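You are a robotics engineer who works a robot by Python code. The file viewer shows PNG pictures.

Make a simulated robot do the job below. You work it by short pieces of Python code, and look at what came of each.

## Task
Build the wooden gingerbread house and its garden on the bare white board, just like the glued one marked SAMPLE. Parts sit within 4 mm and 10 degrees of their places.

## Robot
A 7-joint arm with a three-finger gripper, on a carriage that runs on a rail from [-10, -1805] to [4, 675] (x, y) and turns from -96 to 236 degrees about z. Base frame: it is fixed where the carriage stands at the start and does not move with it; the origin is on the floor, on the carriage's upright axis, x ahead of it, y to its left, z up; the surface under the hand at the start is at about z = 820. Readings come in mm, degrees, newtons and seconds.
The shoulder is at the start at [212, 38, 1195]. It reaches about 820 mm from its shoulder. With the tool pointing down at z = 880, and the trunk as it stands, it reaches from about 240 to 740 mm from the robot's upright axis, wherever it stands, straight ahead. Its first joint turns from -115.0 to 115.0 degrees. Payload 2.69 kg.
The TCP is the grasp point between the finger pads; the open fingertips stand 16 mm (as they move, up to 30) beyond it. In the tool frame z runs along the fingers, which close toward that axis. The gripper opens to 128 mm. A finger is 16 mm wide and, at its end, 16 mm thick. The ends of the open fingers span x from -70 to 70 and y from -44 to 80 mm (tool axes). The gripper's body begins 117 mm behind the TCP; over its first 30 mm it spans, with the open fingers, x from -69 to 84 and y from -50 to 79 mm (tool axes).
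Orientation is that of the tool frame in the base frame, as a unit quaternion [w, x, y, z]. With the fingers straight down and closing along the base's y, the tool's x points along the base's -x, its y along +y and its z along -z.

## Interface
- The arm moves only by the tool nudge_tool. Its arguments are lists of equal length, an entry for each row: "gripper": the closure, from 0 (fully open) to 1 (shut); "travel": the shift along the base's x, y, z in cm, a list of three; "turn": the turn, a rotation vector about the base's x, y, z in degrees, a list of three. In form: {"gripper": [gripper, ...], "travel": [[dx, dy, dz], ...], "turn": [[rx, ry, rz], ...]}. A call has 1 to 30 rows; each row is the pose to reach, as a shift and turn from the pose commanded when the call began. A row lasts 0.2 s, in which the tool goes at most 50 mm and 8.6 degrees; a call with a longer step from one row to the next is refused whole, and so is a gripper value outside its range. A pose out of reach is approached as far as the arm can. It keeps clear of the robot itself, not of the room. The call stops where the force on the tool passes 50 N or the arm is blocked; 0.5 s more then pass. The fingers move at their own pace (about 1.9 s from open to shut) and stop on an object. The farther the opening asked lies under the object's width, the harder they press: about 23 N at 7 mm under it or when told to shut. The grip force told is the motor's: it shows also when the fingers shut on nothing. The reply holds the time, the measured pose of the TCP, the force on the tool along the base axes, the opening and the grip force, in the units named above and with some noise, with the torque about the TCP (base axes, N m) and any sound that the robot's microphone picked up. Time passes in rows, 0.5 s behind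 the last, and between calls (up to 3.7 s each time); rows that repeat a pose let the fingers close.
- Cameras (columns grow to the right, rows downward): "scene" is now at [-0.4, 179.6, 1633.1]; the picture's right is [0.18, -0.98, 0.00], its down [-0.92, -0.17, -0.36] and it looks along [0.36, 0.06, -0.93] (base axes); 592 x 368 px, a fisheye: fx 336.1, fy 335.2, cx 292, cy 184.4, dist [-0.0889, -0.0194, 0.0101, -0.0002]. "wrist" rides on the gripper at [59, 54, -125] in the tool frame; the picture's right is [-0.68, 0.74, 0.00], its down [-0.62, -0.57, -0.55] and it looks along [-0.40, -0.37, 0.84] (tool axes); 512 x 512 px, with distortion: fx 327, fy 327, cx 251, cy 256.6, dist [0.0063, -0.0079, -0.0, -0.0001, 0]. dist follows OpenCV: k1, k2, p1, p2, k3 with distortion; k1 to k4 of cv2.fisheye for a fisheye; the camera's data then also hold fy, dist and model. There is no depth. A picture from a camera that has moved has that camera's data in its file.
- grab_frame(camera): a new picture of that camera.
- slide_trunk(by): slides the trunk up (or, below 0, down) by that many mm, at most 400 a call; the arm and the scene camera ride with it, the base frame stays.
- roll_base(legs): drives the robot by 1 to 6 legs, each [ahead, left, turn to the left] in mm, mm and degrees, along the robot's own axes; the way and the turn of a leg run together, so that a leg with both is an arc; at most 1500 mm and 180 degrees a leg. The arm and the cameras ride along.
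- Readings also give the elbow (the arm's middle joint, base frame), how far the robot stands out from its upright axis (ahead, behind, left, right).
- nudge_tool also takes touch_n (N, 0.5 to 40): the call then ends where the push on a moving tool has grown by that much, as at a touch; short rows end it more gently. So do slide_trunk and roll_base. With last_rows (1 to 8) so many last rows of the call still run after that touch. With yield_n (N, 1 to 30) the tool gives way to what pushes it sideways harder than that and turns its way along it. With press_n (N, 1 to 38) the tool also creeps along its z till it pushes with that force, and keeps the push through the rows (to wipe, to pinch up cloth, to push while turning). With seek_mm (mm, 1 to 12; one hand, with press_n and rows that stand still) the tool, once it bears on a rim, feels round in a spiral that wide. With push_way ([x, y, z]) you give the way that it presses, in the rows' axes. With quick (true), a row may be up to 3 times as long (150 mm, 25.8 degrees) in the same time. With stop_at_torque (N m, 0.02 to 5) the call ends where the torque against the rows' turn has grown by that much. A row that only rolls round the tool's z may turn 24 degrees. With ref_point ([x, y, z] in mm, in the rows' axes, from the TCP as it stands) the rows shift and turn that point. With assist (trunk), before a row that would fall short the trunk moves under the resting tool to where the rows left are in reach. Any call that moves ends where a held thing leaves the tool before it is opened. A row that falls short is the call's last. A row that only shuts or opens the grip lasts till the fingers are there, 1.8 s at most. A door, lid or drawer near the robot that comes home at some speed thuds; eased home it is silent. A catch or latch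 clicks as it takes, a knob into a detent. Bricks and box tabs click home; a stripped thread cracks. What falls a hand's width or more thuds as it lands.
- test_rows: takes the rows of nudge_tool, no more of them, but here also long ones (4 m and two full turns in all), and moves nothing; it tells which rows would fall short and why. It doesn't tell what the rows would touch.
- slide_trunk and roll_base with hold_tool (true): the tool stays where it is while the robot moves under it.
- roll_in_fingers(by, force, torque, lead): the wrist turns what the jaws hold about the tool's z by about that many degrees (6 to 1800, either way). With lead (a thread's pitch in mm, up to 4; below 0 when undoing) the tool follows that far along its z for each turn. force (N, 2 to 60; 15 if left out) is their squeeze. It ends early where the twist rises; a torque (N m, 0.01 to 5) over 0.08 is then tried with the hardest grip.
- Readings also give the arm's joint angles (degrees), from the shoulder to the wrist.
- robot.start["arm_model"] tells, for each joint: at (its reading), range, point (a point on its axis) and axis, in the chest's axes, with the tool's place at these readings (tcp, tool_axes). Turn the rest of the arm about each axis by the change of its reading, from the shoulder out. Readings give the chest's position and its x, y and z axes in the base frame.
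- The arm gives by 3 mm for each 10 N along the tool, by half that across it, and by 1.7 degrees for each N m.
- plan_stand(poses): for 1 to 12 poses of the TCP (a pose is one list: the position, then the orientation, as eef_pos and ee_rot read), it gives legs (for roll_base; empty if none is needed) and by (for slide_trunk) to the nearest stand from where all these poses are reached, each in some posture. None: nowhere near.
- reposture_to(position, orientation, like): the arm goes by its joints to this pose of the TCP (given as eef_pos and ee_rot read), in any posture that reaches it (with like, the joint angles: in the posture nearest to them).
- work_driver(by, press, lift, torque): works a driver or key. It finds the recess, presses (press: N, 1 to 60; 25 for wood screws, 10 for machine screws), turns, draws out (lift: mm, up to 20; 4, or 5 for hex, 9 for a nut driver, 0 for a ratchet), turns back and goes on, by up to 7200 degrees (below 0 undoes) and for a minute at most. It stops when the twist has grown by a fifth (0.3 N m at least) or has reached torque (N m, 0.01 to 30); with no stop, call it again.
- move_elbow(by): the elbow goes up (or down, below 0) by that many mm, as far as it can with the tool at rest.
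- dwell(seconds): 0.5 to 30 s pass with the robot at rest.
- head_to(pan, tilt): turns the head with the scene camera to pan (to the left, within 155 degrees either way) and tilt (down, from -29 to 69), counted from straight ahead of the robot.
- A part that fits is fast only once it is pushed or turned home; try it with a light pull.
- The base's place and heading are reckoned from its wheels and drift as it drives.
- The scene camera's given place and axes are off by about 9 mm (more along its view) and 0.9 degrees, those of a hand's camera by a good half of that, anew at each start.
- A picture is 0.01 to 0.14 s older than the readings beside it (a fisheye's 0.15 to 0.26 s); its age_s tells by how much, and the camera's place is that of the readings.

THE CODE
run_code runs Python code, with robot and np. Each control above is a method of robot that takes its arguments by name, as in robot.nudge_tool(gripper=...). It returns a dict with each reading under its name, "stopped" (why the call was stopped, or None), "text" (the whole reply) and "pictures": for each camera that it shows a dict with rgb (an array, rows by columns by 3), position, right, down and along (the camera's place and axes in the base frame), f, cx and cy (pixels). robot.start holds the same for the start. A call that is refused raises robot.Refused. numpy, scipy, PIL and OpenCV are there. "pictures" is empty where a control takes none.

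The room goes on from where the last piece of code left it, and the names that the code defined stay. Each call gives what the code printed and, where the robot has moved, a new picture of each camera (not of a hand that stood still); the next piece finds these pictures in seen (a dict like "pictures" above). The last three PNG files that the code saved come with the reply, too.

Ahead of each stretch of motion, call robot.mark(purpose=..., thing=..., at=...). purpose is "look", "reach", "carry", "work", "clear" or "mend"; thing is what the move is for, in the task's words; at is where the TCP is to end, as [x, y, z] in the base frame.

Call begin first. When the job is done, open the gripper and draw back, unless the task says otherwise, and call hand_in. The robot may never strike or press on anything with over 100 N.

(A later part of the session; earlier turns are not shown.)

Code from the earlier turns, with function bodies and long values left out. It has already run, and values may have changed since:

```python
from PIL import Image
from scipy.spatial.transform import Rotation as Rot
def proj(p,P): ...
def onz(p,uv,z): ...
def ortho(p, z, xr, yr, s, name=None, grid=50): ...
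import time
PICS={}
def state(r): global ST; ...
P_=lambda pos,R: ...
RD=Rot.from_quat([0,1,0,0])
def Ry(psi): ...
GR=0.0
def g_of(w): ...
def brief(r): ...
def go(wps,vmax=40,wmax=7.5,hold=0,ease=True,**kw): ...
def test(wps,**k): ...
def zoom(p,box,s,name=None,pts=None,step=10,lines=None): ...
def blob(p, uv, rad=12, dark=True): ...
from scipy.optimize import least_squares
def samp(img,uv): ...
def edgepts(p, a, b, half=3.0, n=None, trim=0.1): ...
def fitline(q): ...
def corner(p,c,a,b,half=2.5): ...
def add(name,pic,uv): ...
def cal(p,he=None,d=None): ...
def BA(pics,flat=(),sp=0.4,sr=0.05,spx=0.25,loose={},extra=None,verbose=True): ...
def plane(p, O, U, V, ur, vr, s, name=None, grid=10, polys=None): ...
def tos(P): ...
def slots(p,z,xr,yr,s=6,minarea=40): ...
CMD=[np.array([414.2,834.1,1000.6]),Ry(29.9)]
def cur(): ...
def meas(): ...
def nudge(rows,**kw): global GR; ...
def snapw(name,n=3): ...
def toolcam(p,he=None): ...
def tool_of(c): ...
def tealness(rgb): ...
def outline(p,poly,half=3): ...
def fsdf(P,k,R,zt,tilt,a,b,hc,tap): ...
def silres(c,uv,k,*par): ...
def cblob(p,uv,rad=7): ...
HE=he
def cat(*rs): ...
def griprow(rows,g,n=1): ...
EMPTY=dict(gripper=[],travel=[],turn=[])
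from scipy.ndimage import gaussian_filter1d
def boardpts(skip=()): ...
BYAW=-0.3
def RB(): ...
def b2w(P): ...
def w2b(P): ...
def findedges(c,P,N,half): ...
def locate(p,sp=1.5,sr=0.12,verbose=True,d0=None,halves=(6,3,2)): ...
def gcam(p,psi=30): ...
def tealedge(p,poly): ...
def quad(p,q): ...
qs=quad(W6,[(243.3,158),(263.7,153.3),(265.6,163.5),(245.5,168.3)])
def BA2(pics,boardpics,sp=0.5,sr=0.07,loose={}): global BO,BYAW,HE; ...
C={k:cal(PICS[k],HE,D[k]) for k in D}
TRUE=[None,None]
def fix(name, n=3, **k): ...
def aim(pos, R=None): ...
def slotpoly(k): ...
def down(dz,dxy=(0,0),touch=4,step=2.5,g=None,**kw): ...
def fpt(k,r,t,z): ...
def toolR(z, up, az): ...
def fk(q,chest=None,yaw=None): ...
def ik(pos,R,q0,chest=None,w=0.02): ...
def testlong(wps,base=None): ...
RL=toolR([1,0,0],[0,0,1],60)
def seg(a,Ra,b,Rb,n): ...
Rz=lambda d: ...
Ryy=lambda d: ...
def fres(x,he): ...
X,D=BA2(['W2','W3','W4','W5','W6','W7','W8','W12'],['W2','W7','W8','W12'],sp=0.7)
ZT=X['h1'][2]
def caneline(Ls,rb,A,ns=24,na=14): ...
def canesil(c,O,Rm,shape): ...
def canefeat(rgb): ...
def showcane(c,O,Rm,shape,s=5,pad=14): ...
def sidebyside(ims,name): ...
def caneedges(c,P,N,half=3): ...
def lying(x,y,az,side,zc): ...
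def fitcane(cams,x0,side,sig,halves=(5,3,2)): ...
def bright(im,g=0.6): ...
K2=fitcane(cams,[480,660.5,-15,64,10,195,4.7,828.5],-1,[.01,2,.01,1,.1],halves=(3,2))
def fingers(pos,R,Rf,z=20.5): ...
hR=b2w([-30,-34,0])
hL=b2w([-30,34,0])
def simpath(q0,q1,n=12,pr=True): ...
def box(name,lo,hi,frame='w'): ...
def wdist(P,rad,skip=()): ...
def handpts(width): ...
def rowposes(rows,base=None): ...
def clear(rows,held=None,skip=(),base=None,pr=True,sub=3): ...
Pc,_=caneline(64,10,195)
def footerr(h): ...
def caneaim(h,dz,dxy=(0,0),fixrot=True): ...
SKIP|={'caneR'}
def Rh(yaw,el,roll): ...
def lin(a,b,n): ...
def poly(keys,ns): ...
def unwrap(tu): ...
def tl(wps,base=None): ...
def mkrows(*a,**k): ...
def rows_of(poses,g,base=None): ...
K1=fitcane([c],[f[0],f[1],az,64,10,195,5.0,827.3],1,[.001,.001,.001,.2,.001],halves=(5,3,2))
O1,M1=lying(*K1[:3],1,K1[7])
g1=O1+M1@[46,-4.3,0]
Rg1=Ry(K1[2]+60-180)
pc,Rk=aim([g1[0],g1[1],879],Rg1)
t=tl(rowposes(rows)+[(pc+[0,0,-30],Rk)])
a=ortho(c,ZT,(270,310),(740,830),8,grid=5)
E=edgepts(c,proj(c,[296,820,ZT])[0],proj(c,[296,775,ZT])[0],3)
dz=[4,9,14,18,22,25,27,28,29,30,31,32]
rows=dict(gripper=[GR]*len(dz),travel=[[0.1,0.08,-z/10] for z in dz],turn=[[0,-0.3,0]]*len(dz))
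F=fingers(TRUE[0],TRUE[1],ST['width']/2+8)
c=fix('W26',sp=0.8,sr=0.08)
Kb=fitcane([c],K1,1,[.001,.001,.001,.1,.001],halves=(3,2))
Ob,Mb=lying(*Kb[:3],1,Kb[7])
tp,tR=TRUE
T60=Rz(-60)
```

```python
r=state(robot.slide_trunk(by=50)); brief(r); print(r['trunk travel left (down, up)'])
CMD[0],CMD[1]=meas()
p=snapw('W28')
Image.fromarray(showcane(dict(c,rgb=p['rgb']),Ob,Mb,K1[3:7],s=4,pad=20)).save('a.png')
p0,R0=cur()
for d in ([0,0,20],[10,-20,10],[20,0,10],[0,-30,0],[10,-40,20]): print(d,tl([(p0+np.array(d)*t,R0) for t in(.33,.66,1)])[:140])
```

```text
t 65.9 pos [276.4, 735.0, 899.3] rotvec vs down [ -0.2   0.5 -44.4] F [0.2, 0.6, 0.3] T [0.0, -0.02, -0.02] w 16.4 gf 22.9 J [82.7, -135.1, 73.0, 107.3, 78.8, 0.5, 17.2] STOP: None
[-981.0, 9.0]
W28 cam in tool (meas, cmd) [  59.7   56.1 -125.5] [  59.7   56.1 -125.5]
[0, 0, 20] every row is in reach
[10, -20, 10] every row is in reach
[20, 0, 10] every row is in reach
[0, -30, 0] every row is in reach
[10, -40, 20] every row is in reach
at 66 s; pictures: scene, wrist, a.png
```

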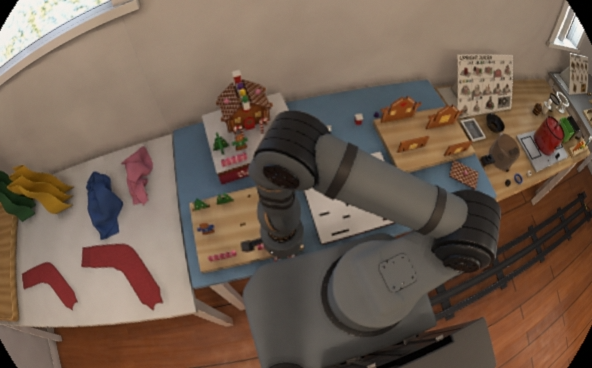

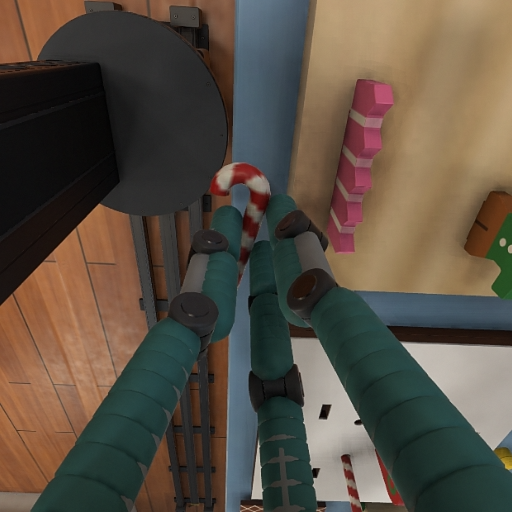

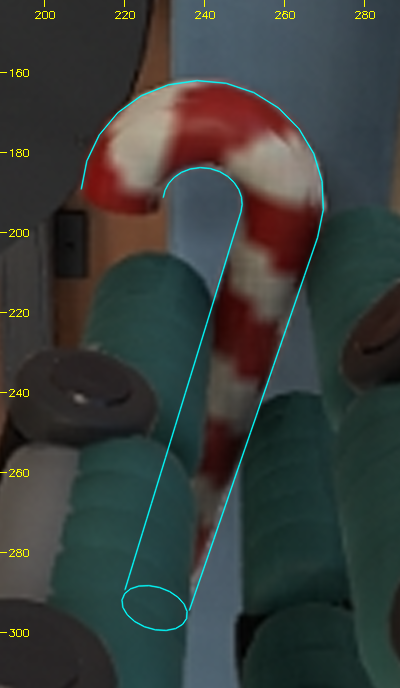

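```python
c=locate(PICS['W26'],sp=0.35,sr=0.03,halves=(3,2)); tp,tR=tool_of(c)
c=cal(PICS['W26'],HE,np.r_[c['d'][:2],c['d'][2]+849.45-tp[2],c['d'][3:6]]); tp,tR=tool_of(c)
for k in('W26','W28'):
    Kb=fitcane([dict(c,rgb=PICS[k]['rgb'])],[260.9,691,76,64,10,195,5.05,827.3],1,[.001,.001,.001,.1,.001],halves=(3,2)); Ob,Mb=lying(*Kb[:3],1,Kb[7])
    print('foot',T60.apply(tR.inv().apply(Ob-tp)).round(2),'up',T60.apply(tR.inv().apply(Mb[:,0])).round(4),'at55',T60.apply(tR.inv().apply(Ob+55*Mb[:,0]-tp)).round(2))
held=(Rz(60).apply(np.array([-47.5,-3.8,22.2])+Pc*[1,-1,1]),np.full(len(Pc),5.))
baseL=hL+[-22.2,-3.8,0]
print(np.degrees((Rh(0,90,224.4)*R0.inv()).magnitude()))
probe=[(baseL+[0,0,39],RL),(baseL+[0,0,55],RL),(baseL+[0,0,40],RL),(baseL+[-17,0,42],RL),(baseL+[-18,0,90],Rh(0,10,300))]
for mid in ([410,440,985,15,30,300],[400,470,985,15,30,300],[385,490,975,10,30,295],[420,400,985,10,25,300]):
    fw=[[*p0,0,90,224.4],[282,715,935,0,90,224.4],[410,560,990,0,85,260],mid,[368,496,955,3,6,300],[*(baseL+[0,0,66]),0,0,300]]
    rows=mkrows([(p,R,None) for p,R in poly(fw,[1,2,2,1,1])],vmax=30,wmax=5.5); cl=clear(rows,held,pr=False)
    ps=rowposes(rows); print(mid,len(ps),min(cl),tl(ps[:4]+ps[4::2]+probe)[:200])
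```

```text
locate: n 54 mad 0.14 d [ 0.07 -0.67  0.14 -0.   -0.   -0.   -0.08] tool [276.26 737.21 849.26] [ -0.29   0.61 -44.54]
cane [260.7  692.15  76.17  64.    10.   195.     5.02 827.3 ] [40] mad 0.196
foot [-47.44  -3.5   22.36] up [ 0.9999 -0.0125 -0.0034] at55 [ 7.55 -4.19 22.17]
cane [259.84 692.36  75.37  64.    10.   195.     4.98 827.3 ] [39] mad 0.26
foot [-47.46  -4.38  22.37] up [ 1.      0.0015 -0.0036] at55 [ 7.54 -4.3  22.17]
0.5124976937350322
[410, 440, 985, 15, 30, 300] 28 (15.0, 'board', 'held') would fall short: row 8 (row 8: the arm would meet the robot's body; short by 8.0 mm and 4.0 degrees; another posture of the arm reaches the last pose; with assist the robot looks for a place from whi
[400, 470, 985, 15, 30, 300] 28 (15.0, 'board', 'held') would fall short: row 8, 15, 16, 17, 18, 19, 20, 21 (row 8: the arm would meet the robot's body; short by 7.0 mm and 4.0 degrees; another posture of the arm reaches the last pose; with assist the robo
[385, 490, 975, 10, 30, 295] 27 (15.0, 'board', 'held') would fall short: row 8 (row 8: the arm can't take that pose from this posture; short by 7.0 mm and 5.0 degrees; another posture of the arm reaches the last pose; with assist the robot looks for a pla
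[420, 400, 985, 10, 25, 300] 28 (8.4, 'caneR', 'held') would fall short: row 8 (row 8: the arm would meet the robot's body; short by 8.0 mm and 3.0 degrees; another posture of the arm reaches the last pose; with assist the robot looks for a place from whi
at 66 s; pictures: scene, wrist
```

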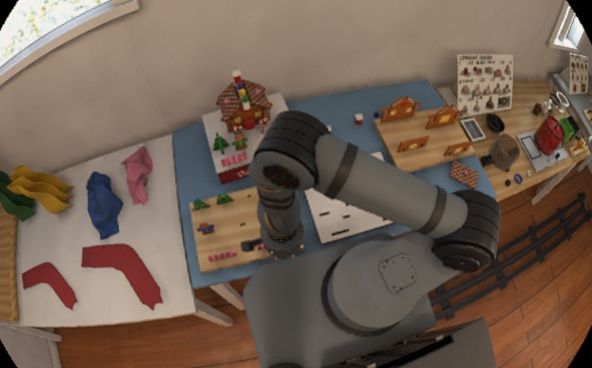

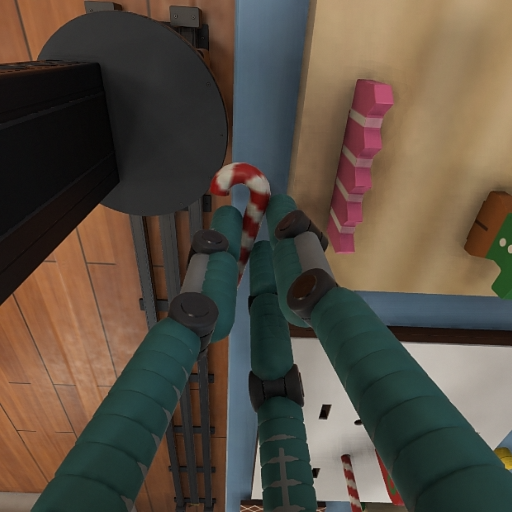

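```python
cands=[]
for m1 in ([400,540,985,0,90,262],[430,520,985,0,90,275],[380,520,980,0,90,240],[440,580,985,0,78,255]):
  for mid in ([410,440,985,15,30,300],[420,410,990,10,30,300]):
    fw=[[*p0,0,90,224.4],[282,715,935,0,90,224.4],m1,mid,[368,496,955,3,6,300],[*(baseL+[0,0,66]),0,0,300]]
    rows=mkrows([(p,R,None) for p,R in poly(fw,[1,2,2,1,1])],vmax=35,wmax=6.5); cl=clear(rows,held,pr=False)
    ps=rowposes(rows); t=tl((ps+probe)[:30]); print(m1,mid,len(ps),min(cl),t[:130])
    if 'every' in t: cands.append(rows)
```

```text
[400, 540, 985, 0, 90, 262] [410, 440, 985, 15, 30, 300] 24 (15.0, 'board', 'held') would fall short: row 10, 11, 12, 13, 14, 15, 16, 17, 18, 19, 20, 21, 22, 23, 24, 25, 26, 27, 28, 29 (row 10: the arm can't take t
[400, 540, 985, 0, 90, 262] [420, 410, 990, 10, 30, 300] 24 (11.1, 'caneR', 'held') would fall short: row 10, 11, 12, 13, 14, 15, 16, 17, 18, 19, 20, 21, 22, 23, 24, 25, 26, 27, 28, 29 (row 10: the arm can't take t
[430, 520, 985, 0, 90, 275] [410, 440, 985, 15, 30, 300] 25 (15.0, 'board', 'held') would fall short: row 13, 15, 23, 24, 25, 26, 27, 28, 29, 30 (row 13: the arm would meet the robot's body; short by 9.0 mm and 6.0
[430, 520, 985, 0, 90, 275] [420, 410, 990, 10, 30, 300] 25 (11.1, 'caneR', 'held') would fall short: row 13, 15, 23, 24, 25, 26, 27, 28, 29, 30 (row 13: the arm would meet the robot's body; short by 6.0 mm and 3.0
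[380, 520, 980, 0, 90, 240] [410, 440, 985, 15, 30, 300] 26 (15.0, 'board', 'held') would fall short: row 24, 25, 26, 27, 28, 29, 30 (row 24: joint 1, 6 at its end (1 is at the shoulder); short by 14.0 mm and 5.0 d
[380, 520, 980, 0, 90, 240] [420, 410, 990, 10, 30, 300] 26 (11.1, 'caneR', 'held') would fall short: row 24, 25, 26, 27, 28, 29, 30 (row 24: joint 1, 6 at its end (1 is at the shoulder); short by 18.0 mm and 4.0 d
[440, 580, 985, 0, 78, 255] [410, 440, 985, 15, 30, 300] 23 (15.0, 'board', 'held') would fall short: row 9 (row 9: the arm would meet the robot's body; short by 12.0 mm and 5.0 degrees; another posture of the arm 
[440, 580, 985, 0, 78, 255] [420, 410, 990, 10, 30, 300] 23 (11.1, 'caneR', 'held') would fall short: row 9 (row 9: the arm would meet the robot's body; short by 14.0 mm and 5.0 degrees; another posture of the arm
at 66 s; pictures: scene, wrist
```

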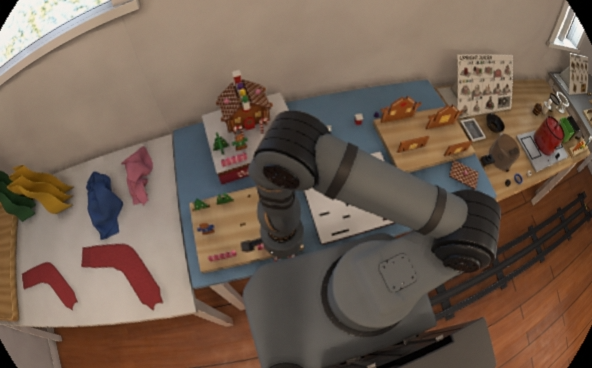

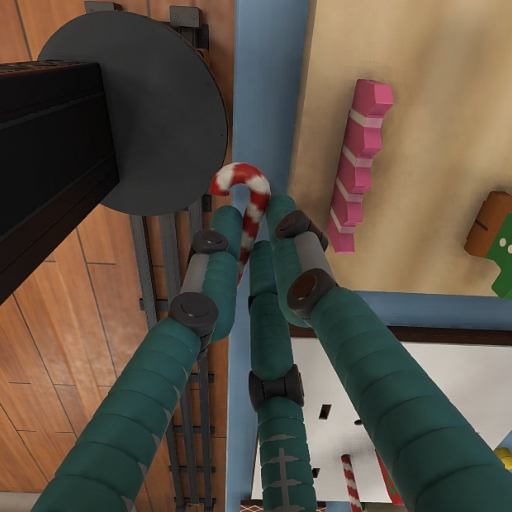

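```python
rng=np.random.default_rng(1); good=[]; t0=time.time()
probe=[(baseL+[0,0,38],RL),(baseL+[-17,0,41],RL),(baseL+[-18,0,90],Rh(0,10,300))]
for it in range(70):
    m1=[rng.uniform(340,440),rng.uniform(500,640),rng.uniform(965,990),rng.uniform(-30,40),rng.uniform(60,90),rng.uniform(230,275)]
    m1[5]+=m1[3]
    mid=[rng.uniform(385,425),rng.uniform(420,500),rng.uniform(970,990),rng.uniform(0,25),rng.uniform(20,40),rng.uniform(285,310)]
    fw=[[*p0,0,90,224.4],[284,715,935,0,90,224.4],m1,mid,[369,497,950,2,4,300],[*(baseL+[0,0,66]),0,0,300]]
    rows=mkrows([(p,R,None) for p,R in poly(fw,[1,2,2,1,1])],vmax=35,wmax=6.5)
    if len(rows['gripper'])>27: continue
    cl=min(clear(rows,held,pr=False,sub=2))
    if cl[0]<12: continue
    t=tl(rowposes(rows)+probe)
    if 'every' in t: good.append((len(rows['gripper']),fw,rows)); print(len(rows['gripper']),np.round(m1),np.round(mid),cl)
    if len(good)>=5 or time.time()-t0>100: break
print(it,time.time()-t0)
```

```text
22 [415. 562. 970.  33.  61. 277.] [425. 441. 987.  15.  36. 301.] (15.0, 'board', 'held')
23 [360. 567. 975.  13.  68. 247.] [404. 471. 978.  25.  28. 292.] (15.0, 'board', 'held')
69 38.709123849868774
at 66 s; pictures: scene, wrist
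```

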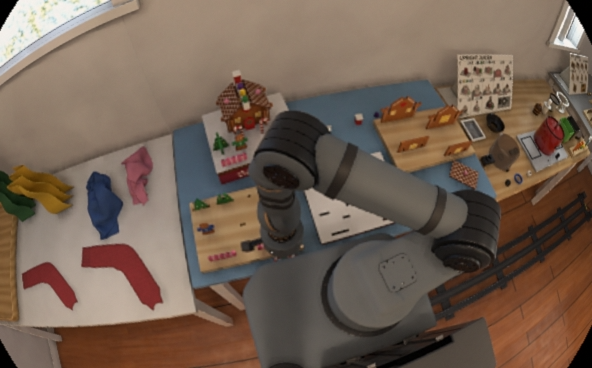

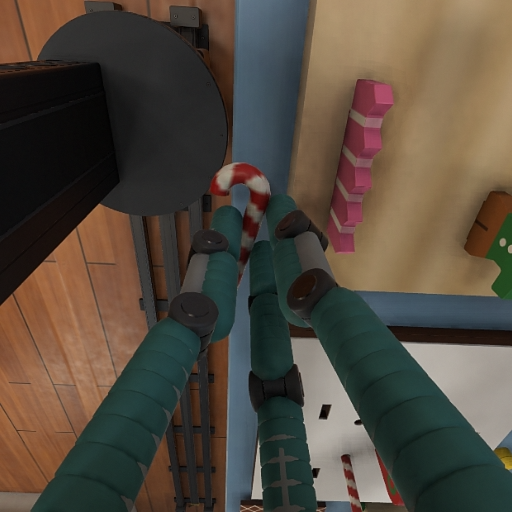

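```python
rows=griprow(good[0][2],1.0,1); clear(rows,held)
nudge(rows)
FOOT=Rz(60).apply([-47.45,-3.95,22.36]); UPT=Rz(60).apply([1,-0.005,-0.0035])
c=fix('W29',sp=2,sr=0.15,d0=[1.6,0.5,2.2]); footerr(hL)
circ=lambda h,r=5.35:h+r*np.c_[np.cos(np.linspace(0,6.3,30)),np.sin(np.linspace(0,6.3,30)),np.zeros(30)]
tp,tR=TRUE; Mc=np.c_[tR.apply(UPT),tR.apply(Rz(60).apply([0,-1,0])),tR.apply([0,0,-1])]
sidebyside([showcane(c,tp+tR.apply(FOOT),Mc,K1[3:7],s=5,pad=25),zoom(c,(150,150,512,512),2.3,pts=c['edges'][1],lines=[proj(c,circ(hL))],step=20)],'a.png')
```

```text
clearance [22, 23, 31, 38, 56, 64, 72, 53, 44, 36, 32, 32, 30, 25, 23, 20, 20, 22, 22, 25, 25, 15, 15]
t 71.4 pos [370.1, 500.7, 907.3] rotvec vs down [ 90.8 -52.2 -90.7] F [0.8, 0.0, -1.1] T [-0.01, 0.05, 0.0] w 15.8 gf 22.8 J [76.7, -22.1, 148.5, 74.8, -2.4, -148.8, 143.2] STOP: None
    ["joints allow a turn about the tool's z of: [60.0, -330.0]"]
    meas-plan [-0.4  1.6 -0.6] [0.1 0.  0.2]
W29 cam in tool (meas, cmd) [  60.2   53.5 -124.8] [  60.9   52.5 -125.3]
locate: n 145 mad 0.07 d [ 2.01 -0.53  1.77  0.06  0.04 -0.15  0.06] tool [372.37 501.38 908.62] [ 90.67 -52.25 -90.79]
foot-hole [ 1.97  2.5  19.22] lean deg [-0.09  0.25]
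at 71 s; pictures: scene, wrist, a.png
```

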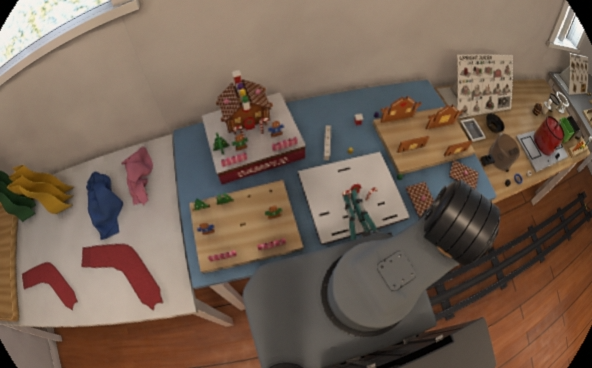

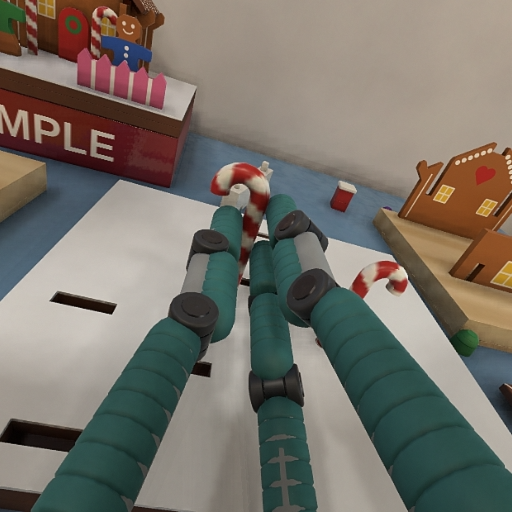

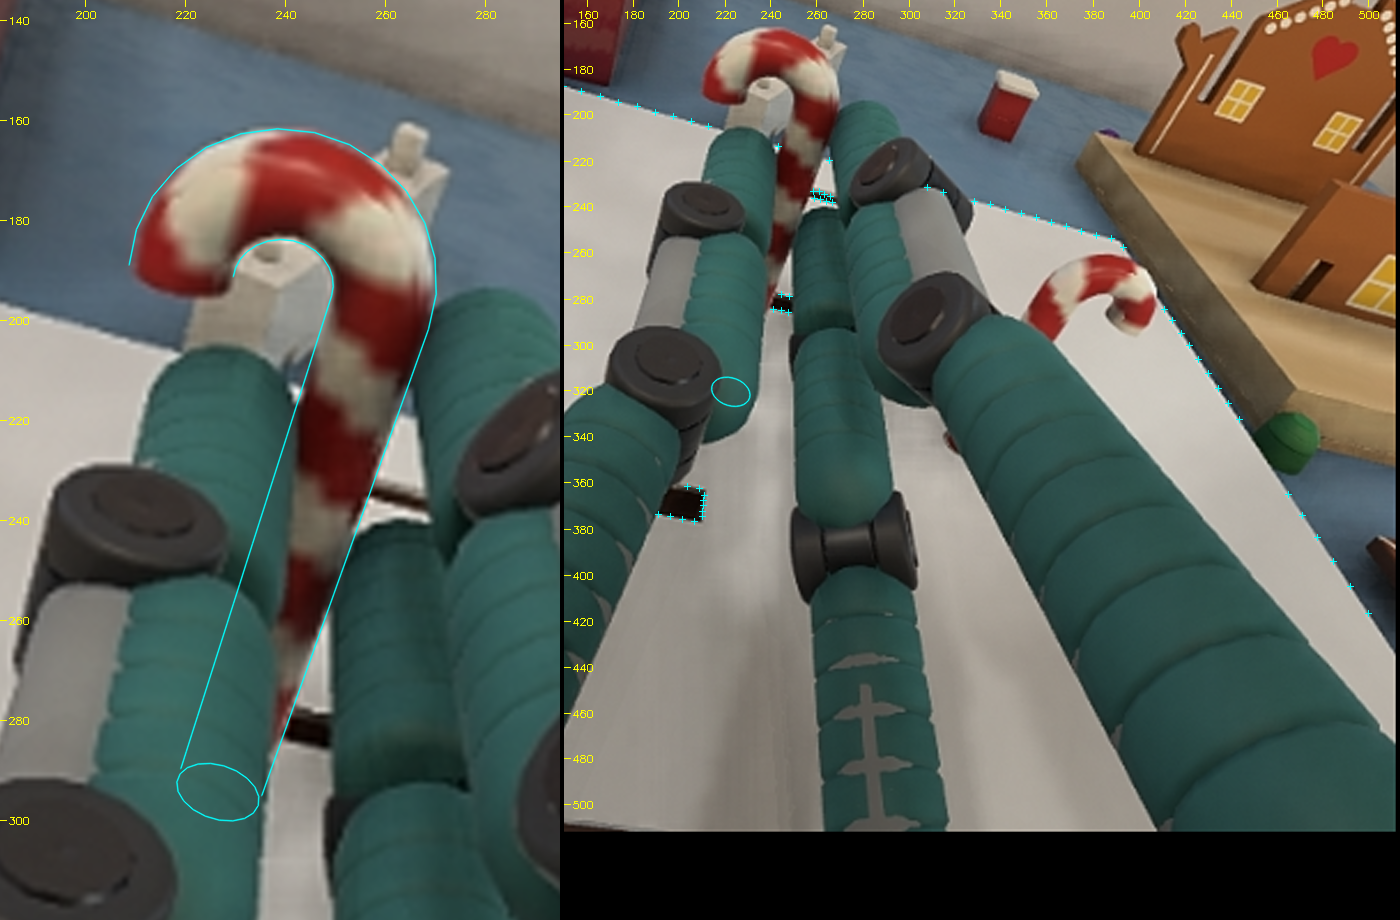

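```python
pc,Rk=caneaim(hL,4)
nudge(griprow(mkrows([(pc,Rk,None)],vmax=6),1.0,2))
c=fix('W30',sp=2,sr=0.15,d0=[1.8,0,2]); e,u=footerr(hL)
```

```text
t 72.7 pos [368.8, 497.9, 893.1] rotvec vs down [ 90.7 -52.2 -91. ] F [0.8, 0.0, 0.0] T [0.01, 0.03, -0.02] w 15.8 gf 22.6 J [77.8, -21.1, 150.8, 68.7, -8.1, -142.1, 140.9] STOP: None
    ['mean force: [-0.15, -0.09, -0.25]', "joints allow a turn about the tool's z of: [50.0, -330.0]"]
    meas-plan [0.2 1.5 0.4] [-0.1  0.1 -0. ]
W30 cam in tool (meas, cmd) [  60.3   54.7 -125.2] [  62.    54.4 -124.8]
locate: n 129 mad 0.06 d [ 1.91  0.29  1.5   0.08  0.23 -0.01  0.07] tool [370.75 499.32 895.18] [ 90.61 -52.05 -91.01]
foot-hole [0.21 0.57 5.73] lean deg [0.08 0.1 ]
at 73 s; pictures: scene, wrist
```

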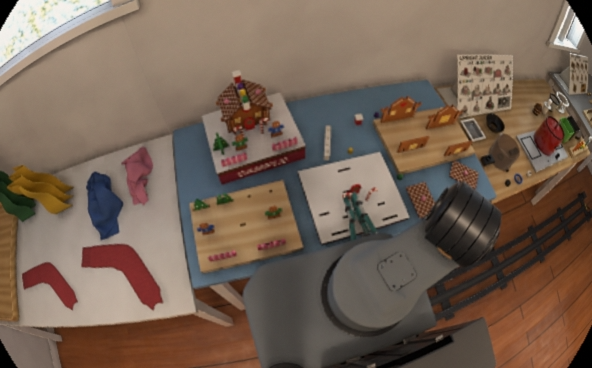

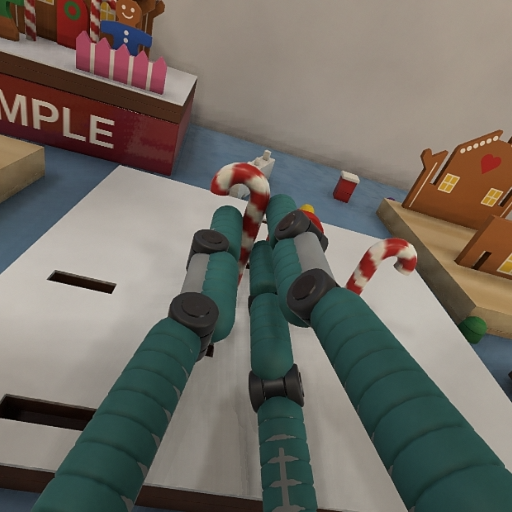

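```python
down(15.5,(-0.2,-0.55),touch=2.2,step=0.9)
c=fix('W31',sp=2,sr=0.15,d0=[1.8,0,2]); e,u=footerr(hL)
```

```text
t 76.1 pos [369.1, 496.2, 882.7] rotvec vs down [ 90.9 -52.  -90.9] F [0.7, 1.3, -0.1] T [0.07, 0.0, 0.02] w 15.8 gf 22.7 J [78.1, -21.9, 153.0, 63.3, -8.7, -139.5, 142.3] STOP: stopped in row 14: the force on the tool changed by as much as was asked; the commanded pose now lies on the row's line, as far along as the tool got
    ["joints allow a turn about the tool's z of: [50.0, -340.0]", "stopped in row 14: the force on the tool changed by as much as was asked; the commanded pose now lies on the row's line, as far along as the tool got"]
    meas-plan [0.7 0.4 5.5] [ 0.  -0.   0.1]
W31 cam in tool (meas, cmd) [  60.9   52.9 -125.5] [  60.6   53.1 -125.6]
locate: n 131 mad 0.08 d [ 2.06 -0.44  2.74 -0.07  0.03 -0.06  0.09] tool [370.69 498.14 884.7 ] [ 90.7  -51.96 -90.97]
foot-hole [ 0.17 -0.53 -4.74] lean deg [0.05 0.04]
at 76 s; pictures: scene, wrist
```

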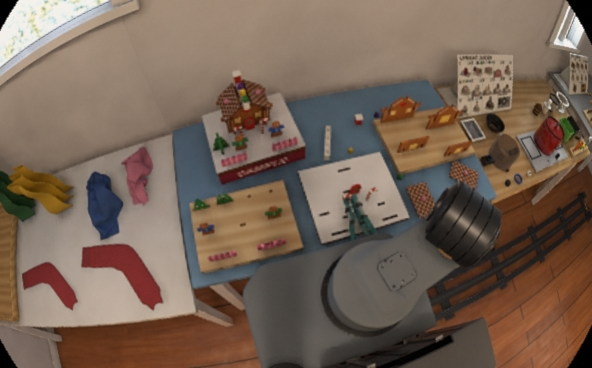

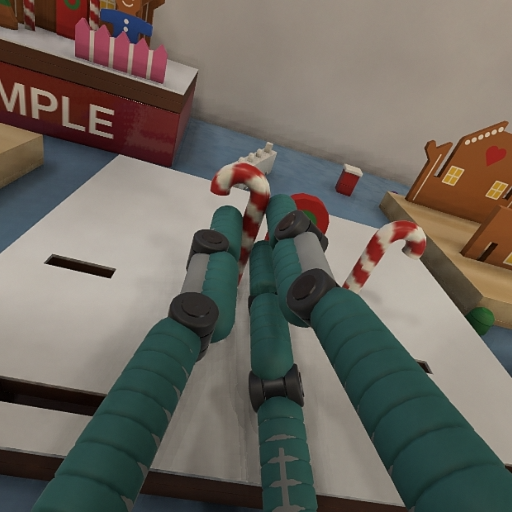

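```python
down(6,(-0.1,0.5),touch=3.5,step=0.9)
c=fix('W32',sp=2,sr=0.15,d0=[1.8,0,2]); e,u=footerr(hL)
```

```text
t 77.6 pos [368.6, 498.4, 878.0] rotvec vs down [ 91.1 -52.2 -90.5] F [0.6, 1.1, 2.0] T [0.07, -0.15, 0.03] w 15.8 gf 22.7 J [78.2, -22.1, 154.4, 60.1, -9.0, -138.4, 143.1] STOP: None
    ["joints allow a turn about the tool's z of: [40.0, -340.0]"]
    meas-plan [-0.4  1.7  1.3] [-0.1 -0.3  0.2]
W32 cam in tool (meas, cmd) [  59.    54.8 -125.9] [  60.3   54.6 -126.8]
locate: n 138 mad 0.08 d [ 2.69  0.3   2.9  -0.03  0.13  0.    0.09] tool [370.39 498.61 880.6 ] [ 90.95 -52.   -90.73]
foot-hole [ 0.07 -0.02 -8.73] lean deg [-0.2   0.04]
at 78 s; pictures: scene, wrist
```

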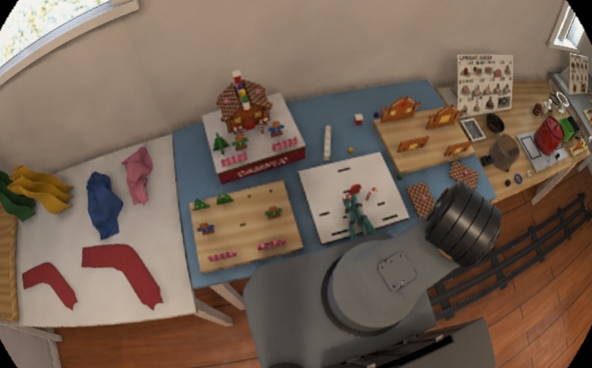

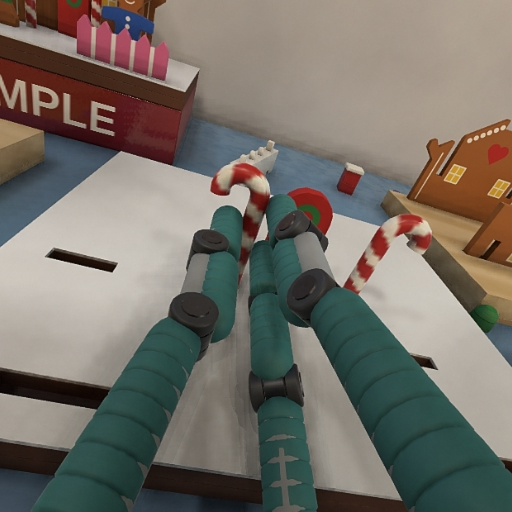

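```python
box('caneL',(-35,29,0),(-25,60,71),'b'); SKIP|={'caneL'}
robot.mark(purpose='clear',thing='candy cane',at=[352,498,940])
rows=griprow(mkrows([(CMD[0]+[0,0,1.5],None,None)],ease=False),g_of(25),2); rows['gripper'][0]=g_of(25)
r2=mkrows([(CMD[0]+[-16,0,3],None,g_of(25))],vmax=8); r2['gripper']=[g_of(25)]*len(r2['gripper'])
nudge(cat(rows,r2))
c=fix('W33',sp=2,sr=0.15,d0=[2,0,2.5])
Mv=np.c_[[0,0,1],RB().apply([0,1,0]),RB().apply([1,0,0])]; Mv2=np.c_[[0,0,1],RB().apply([0,-1,0]),RB().apply([1,0,0])]
sidebyside([showcane(c,hL+[0,0,-8.7],Mv,K2[3:7],s=5,pad=25),showcane(c,hR+[0,0,-8.7],Mv2,K2[3:7],s=5,pad=25)],'a.png')
p0,R0=cur(); good=[]; t0=time.time()
for it in range(60):
    mid=[rng.uniform(385,430),rng.uniform(440,510),rng.uniform(975,990),rng.uniform(0,25),rng.uniform(25,45),rng.uniform(265,300)]
    m1=[rng.uniform(420,480),rng.uniform(560,680),rng.uniform(975,990),0,rng.uniform(78,90),rng.uniform(190,225)]
    fw=[[*p0,0,0,300],[p0[0],p0[1]-2,948,2,8,300],mid,m1,[498,850,965,0,90,152],[501,873,940,0,90,150]]
    rows=mkrows([(p,R,None) for p,R in poly(fw,[1,1,2,2,1])],vmax=42,wmax=7.8)
    if len(rows['gripper'])>29: continue
    cl=clear(rows,pr=False,sub=2)
    if min(cl[4:-1])[0]<15: continue
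    t=tl(rowposes(rows)+[(np.array([501,873,885.]),Ry(30))])
    if 'every' in t: good.append((len(rows['gripper']),fw,rows)); print(len(rows['gripper']),np.round(m1),np.round(mid),min(cl))
    if len(good)>=4 or time.time()-t0>80: break
print(it)
```

```text
t 79.3 pos [351.4, 497.7, 880.8] rotvec vs down [ 90.9 -52.  -90.7] F [0.2, -0.3, -1.0] T [0.02, 0.0, -0.02] w 25.3 gf 0.1 J [83.8, -26.3, 154.2, 61.3, -10.9, -137.9, 141.4] STOP: None
    ["joints allow a turn about the tool's z of: [50.0, -340.0]"]
    meas-plan [-1.6  1.   1.1] [-0.1 -0.1  0.3]
W33 cam in tool (meas, cmd) [  59.3   54.1 -123.7] [  60.1   54.6 -125.5]
locate: n 156 mad 0.08 d [ 1.01  0.46  2.   -0.02 -0.09 -0.14  0.04] tool [353.99 498.56 882.51] [ 90.94 -52.01 -90.71]
27 [471. 663. 981.   0.  87. 220.] [387. 448. 983.   6.  31. 291.] (7.4, 'caneL', 'finger2')
26 [421. 613. 976.   0.  81. 198.] [392. 454. 985.   7.  29. 278.] (7.4, 'caneL', 'finger2')
27 [472. 597. 976.   0.  87. 198.] [400. 449. 982.  17.  32. 297.] (7.4, 'caneL', 'finger2')
26 [461. 585. 984.   0.  85. 213.] [400. 481. 990.   7.  34. 287.] (7.4, 'caneL', 'finger2')
3
at 79 s; pictures: scene, wrist, a.png
```

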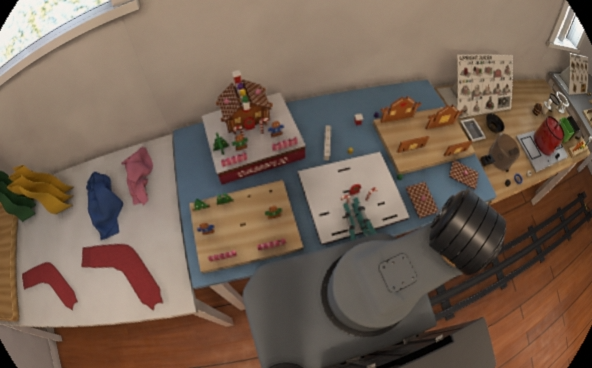

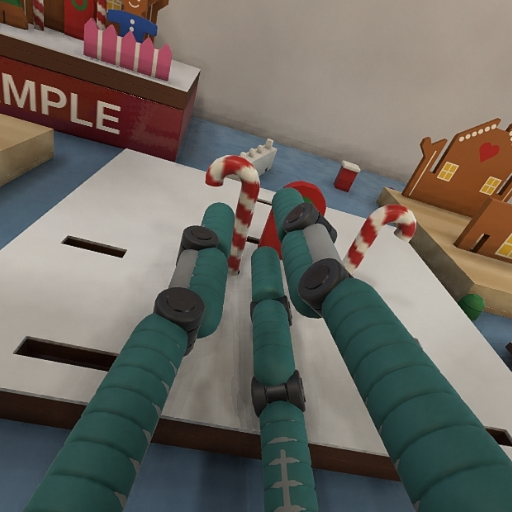

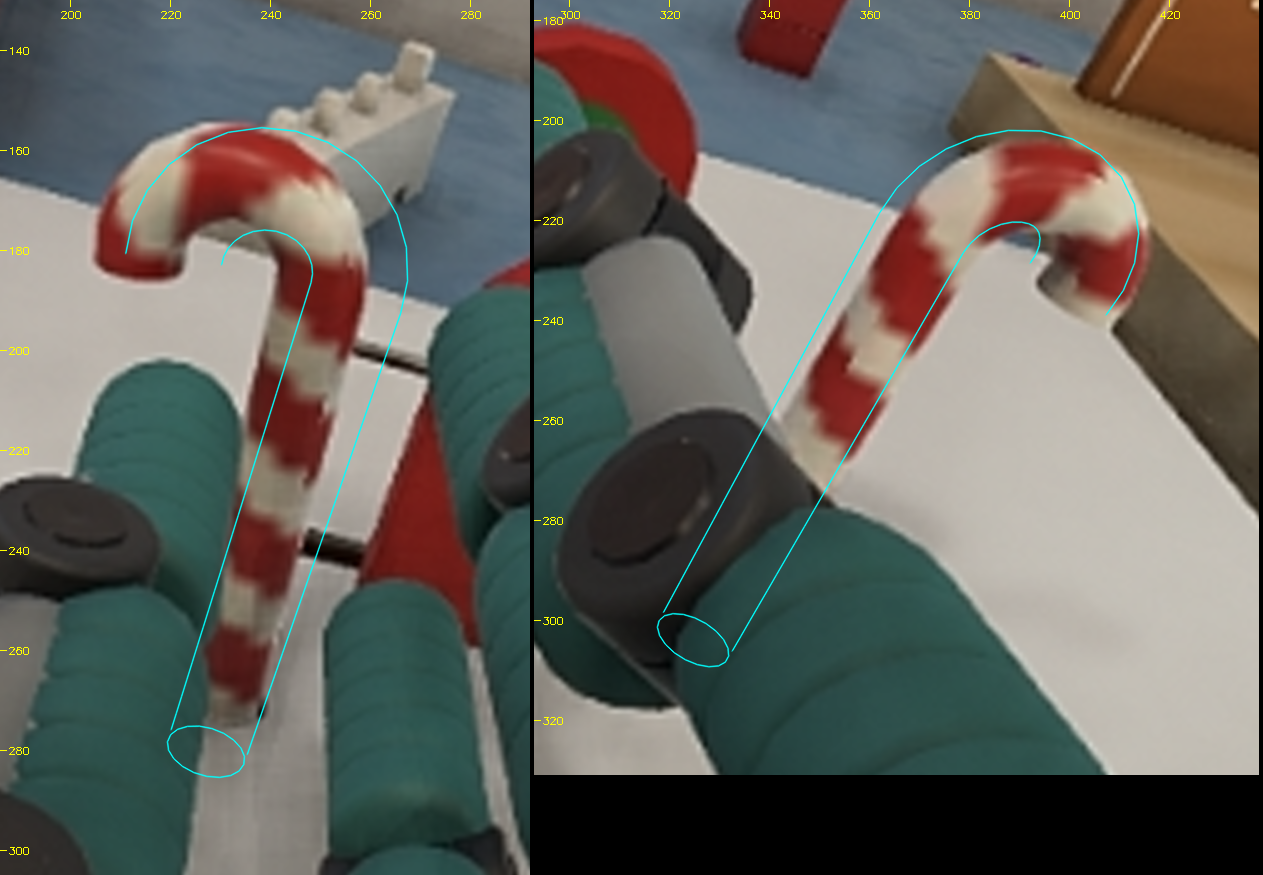

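```python
def anyedges(c,P,N,half=3):
    uv=proj(c,P); nn=proj(c,P+0.5*N)-uv; nn/=np.linalg.norm(nn,axis=1,keepdims=True)
    o=np.arange(-half-2,half+2.01,.125); prof=samp(c['rgb'],uv[:,None,:]+o[None,:,None]*nn[:,None,:])
    g=np.linalg.norm(gaussian_filter1d(prof,5,axis=1,order=1,mode='nearest'),axis=2); g[:,:16]=0;g[:,-16:]=0; k=g.argmax(1)
    ok=(uv.min(1)>8)&(uv.max(1)<503)&(k>16)&(k<len(o)-17); e=uv.copy()
    for i in np.nonzero(ok)[0]:
        a=prof[i,k[i]-14];b=prof[i,k[i]+14]
        if np.linalg.norm(a-b)<30 or a[1]>a[0]+6 : ok[i]=False;continue
        lo,hi=k[i]-8,k[i]+9; w=np.maximum(g[i,lo:hi]-.5*g[i,k[i]],0); e[i]=uv[i]+nn[i]*(w@o[lo:hi]/w.sum())
    return ok,e,nn
def standing(h,side,x,yaw0):
    M=(Rot.from_rotvec([x[0],x[1],0],degrees=True)*Rz(yaw0+x[2])).as_matrix()@np.c_[[0,0,1],[0,side,0],[-side,0,0]]
    return h+[x[4],x[5],0]+x[3]*M[:,0],M
def fitstand(cams,h,side,x0,yaw0,sxy=0.2):
    x=np.array(x0,float)
    for half in(4,3,2):
        E=[anyedges(c,*canesil(c,*standing(h,side,x,yaw0),K2[3:7]),half) for c in cams]
        def res(y):
            r=[y[4:]/sxy,y[:3]/[3,3,10]]
            for c,(ok,e,nn) in zip(cams,E): r.append(((proj(c,canesil(c,*standing(h,side,y,yaw0),K2[3:7])[0][ok])-e[ok])*nn[ok]).sum(1)/.5)
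            return np.concatenate(r)
        s=least_squares(res,x,loss='soft_l1'); x=s.x
    print('tilt x,y, yaw, depth',x.round(2),np.sqrt(np.diag(np.linalg.inv(s.jac.T@s.jac))).round(1),[int(e[0].sum()) for e in E]); return x
xL=fitstand([C['W33']],hL,1,[-3,0,0,-9,0,0],BYAW)
xR=fitstand([C['W33'],C['W29'],C['W22']],hR,-1,[2,0,0,-10,0,0],BYAW)
ey=X['s1']-X['s2']; ey[2]=0; ey/=np.linalg.norm(ey); ex=np.array([ey[1],-ey[0],0]); SO=(X['s1']+X['s2'])/2+130*ex; SY=np.degrees(np.arctan2(ex[1],ex[0]))
xs=fitstand([C['W3'],C['W2']],SO-30*ex-34*ey,-1,[0,0,0,-10,0,0],SY,1)
xs2=fitstand([C['W3'],C['W2']],SO-30*ex+34*ey,1,[0,0,0,-10,0,0],SY,1)
sidebyside([showcane(C['W33'],*standing(hL,1,xL,BYAW),K2[3:7],s=5,pad=15),showcane(C['W33'],*standing(hR,-1,xR,BYAW),K2[3:7],s=5,pad=15),showcane(C['W3'],*standing(SO-30*ex-34*ey,-1,xs,SY),K2[3:7],s=7,pad=10)],'a.png')
```

```text
tilt x,y, yaw, depth [ -3.28   4.21  -6.35 -10.23   0.04   0.59] [0.3 1.8 4.1 0.3 0.2 0.2] [53]
tilt x,y, yaw, depth [ 1.84 -0.34  2.28 -8.55 -0.61  0.39] [0.3 0.5 0.7 0.1 0.4 0.2] [48, 40, 45]
tilt x,y, yaw, depth [ 0.11  0.77  1.13 -7.82 -0.07  0.79] [0.5 0.8 1.4 0.3 0.7 0.4] [55, 63]
tilt x,y, yaw, depth [ 0.4   1.29 -0.51 -8.82 -0.08  0.76] [0.5 0.9 1.8 0.3 0.9 0.4] [36, 55]
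at 79 s; pictures: a.png
```

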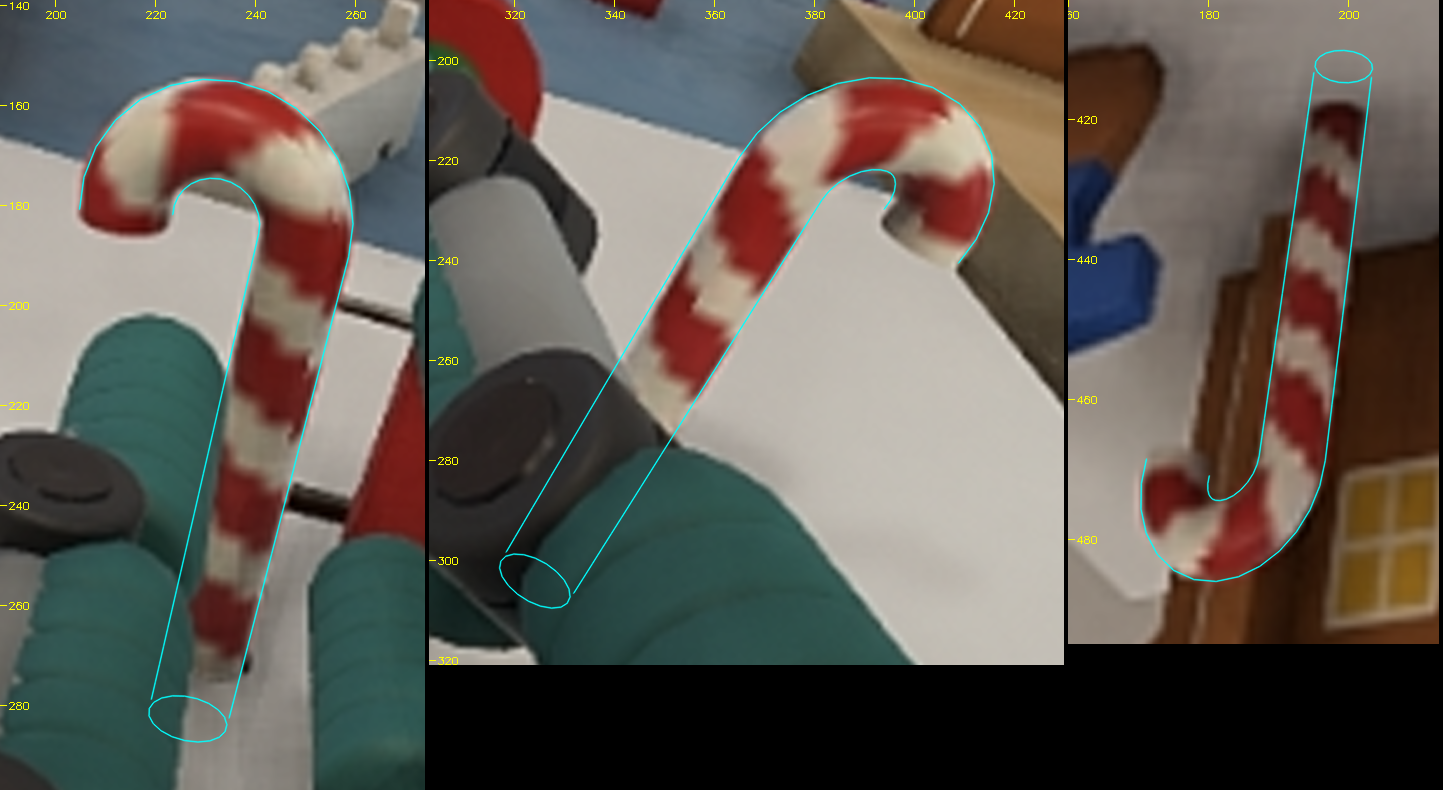

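```python
rows=good[1][2]; n=len(rows['gripper'])
rows['gripper']=[GR]*(n-5)+list(np.linspace(GR,g_of(40),5)); rows=griprow(rows,g_of(40),1); clear(rows)
robot.mark(purpose='reach',thing='tree, lower half',at=[501,873,885])
nudge(rows)
p=snapw('W34'); c=cal(p); C['W34']=c; TRUE[0],TRUE[1]=tool_of(c); print(TRUE[0])
TA=[(-28.5,0),(-19,24),(-22.5,24),(-11.5,52),(-4.5,52),(-4.5,26),(4.5,26),(4.5,52),(11.5,52),(22.5,24),(19,24),(28.5,0)]
plane(c,[500.8,873.1,ZT],[0,-1,0],[0,0,1],(-120,45),(-10,80),6,'a.png',polys=[TA]);
```

```text
clearance [(7.3, 'caneL', 'finger2'), (7.7, 'caneL', 'finger2'), 17, 28, 31, 35, 41, 42, 40, 37, 35, 34, 35, 39, 45, 53, 61, 70, 58, 38, 29, 31, 38, 41, 27, 15, 15]
t 86.5 pos [500.0, 872.6, 940.9] rotvec vs down [-0.1  0.1 30. ] F [0.4, 0.4, 1.5] T [0.01, 0.0, 0.02] w 40.1 gf 0.1 J [-33.2, 6.7, 66.2, 107.4, -3.0, 7.6, -4.8] STOP: None
    ["joints allow a turn about the tool's z of: [190.0, -170.0]"]
    meas-plan [-1.  -0.4  0.9] [-0.1  0.1  0. ]
W34 cam in tool (meas, cmd) [  59.5   57.1 -124.6] [  60.3   57.4 -125.6]
[498.35088719 874.36921221 940.32782999]
at 86 s; pictures: scene, wrist, a.png
```

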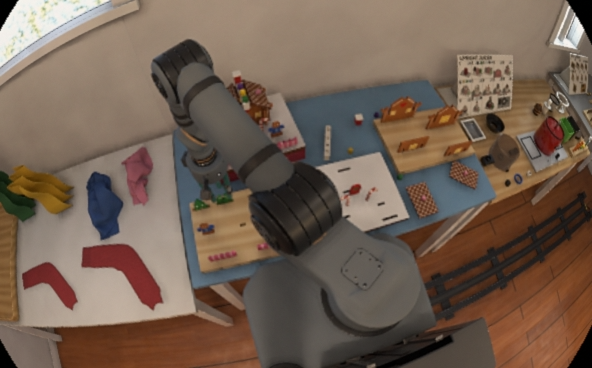

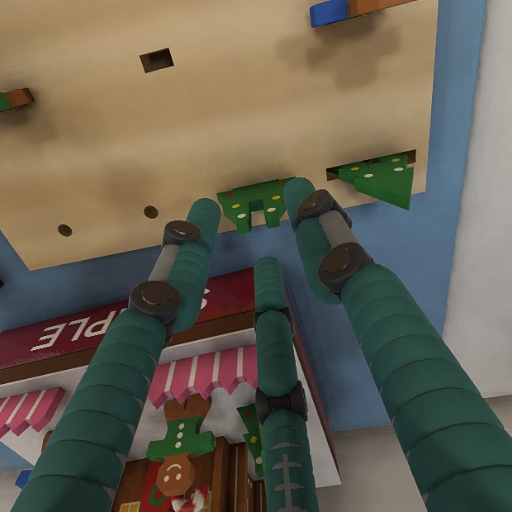

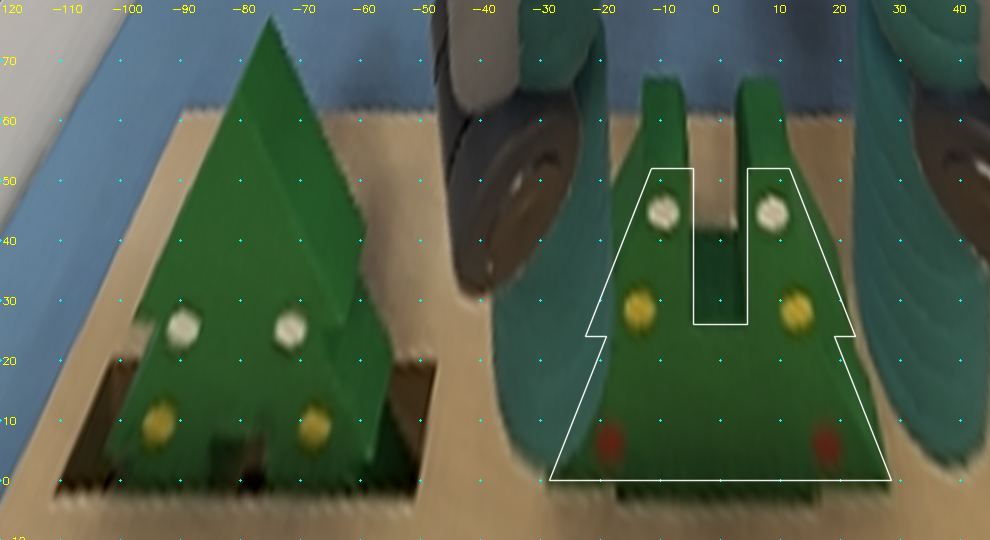

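```python
X['ds']=onz(C['W6'],qs,ZT).mean(0)
def locpts(p,names,sp=1.2,sr=0.1,rad=9,d0=None):
    x=np.zeros(6) if d0 is None else np.r_[d0,0,0,0]
    for it in range(2):
        c=cal(p,HE,x); uv=[];P=[]
        for n in names:
            q=proj(c,X[n])[0]
            try: b=cblob(p,q,14 if n=='ds' else rad)
            except Exception as e: continue
            if np.linalg.norm(b-q)<6: uv.append(b);P.append(X[n])
        s=least_squares(lambda x:np.r_[((proj(cal(p,HE,x),P)-uv)/0.3).ravel(),x[:3]/sp,x[3:]/sr],x,loss='soft_l1'); x=s.x
    c=cal(p,HE,x); c['d']=x; TRUE[0],TRUE[1]=tool_of(c)
    print('locpts',len(P),'res',np.linalg.norm(proj(c,P)-uv,axis=1).round(1),'d',x.round(2),'tool',TRUE[0].round(2),(TRUE[1]*RD.inv()).as_rotvec(degrees=True).round(2)); return c
c=locpts(PICS['W34'],['h1','h2','dA1','dA2','dA3','dB1','dB2']); C['W34']=c
gA=np.array([501.1,873.1,885])
pc,Rk=aim(gA,Ry(29.8)); print(pc-CMD[0])
mid=pc.copy(); mid[2]+=38
nudge(griprow(mkrows([(mid,Rk,None),(pc,Rk,None)],vmax=14),1.0,2))
p=snapw('W35'); c=locpts(p,['h1','dB1','dB2']); C['W35']=c
zoom(c,(180,150,340,300),5,'a.png');
```

```text
locpts 7 res [0.1 0.  0.  0.1 0.2 0.1 0. ] d [ 0.44 -0.41  0.46 -0.   -0.   -0.05] tool [498.78 873.87 940.8 ] [-0.22  0.1  29.93]
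[  2.31937836  -0.76908959 -55.79653121]
t 89.0 pos [501.2, 873.1, 883.6] rotvec vs down [ 0.2  0.1 29.9] F [-0.4, 0.5, -0.5] T [0.03, 0.0, 0.04] w 15.2 gf 22.6 J [-32.0, 5.5, 77.0, 99.0, 2.5, 4.6, -8.8] STOP: None
    ['mean force: [-0.3, -0.1, 0.1]', "joints allow a turn about the tool's z of: [190.0, -170.0]"]
    meas-plan [-2.1  0.9 -0.6] [-0.   0.2  0. ]
W35 cam in tool (meas, cmd) [  59.1   54.3 -126.5] [  60.1   55.9 -126.2]
locpts 3 res [0.  0.1 0.1] d [-0.17  0.25 -0.36  0.01  0.01 -0.01] tool [501.21 873.24 884.52] [ 0.25  0.05 29.93]
at 89 s; pictures: scene, wrist, a.png
```

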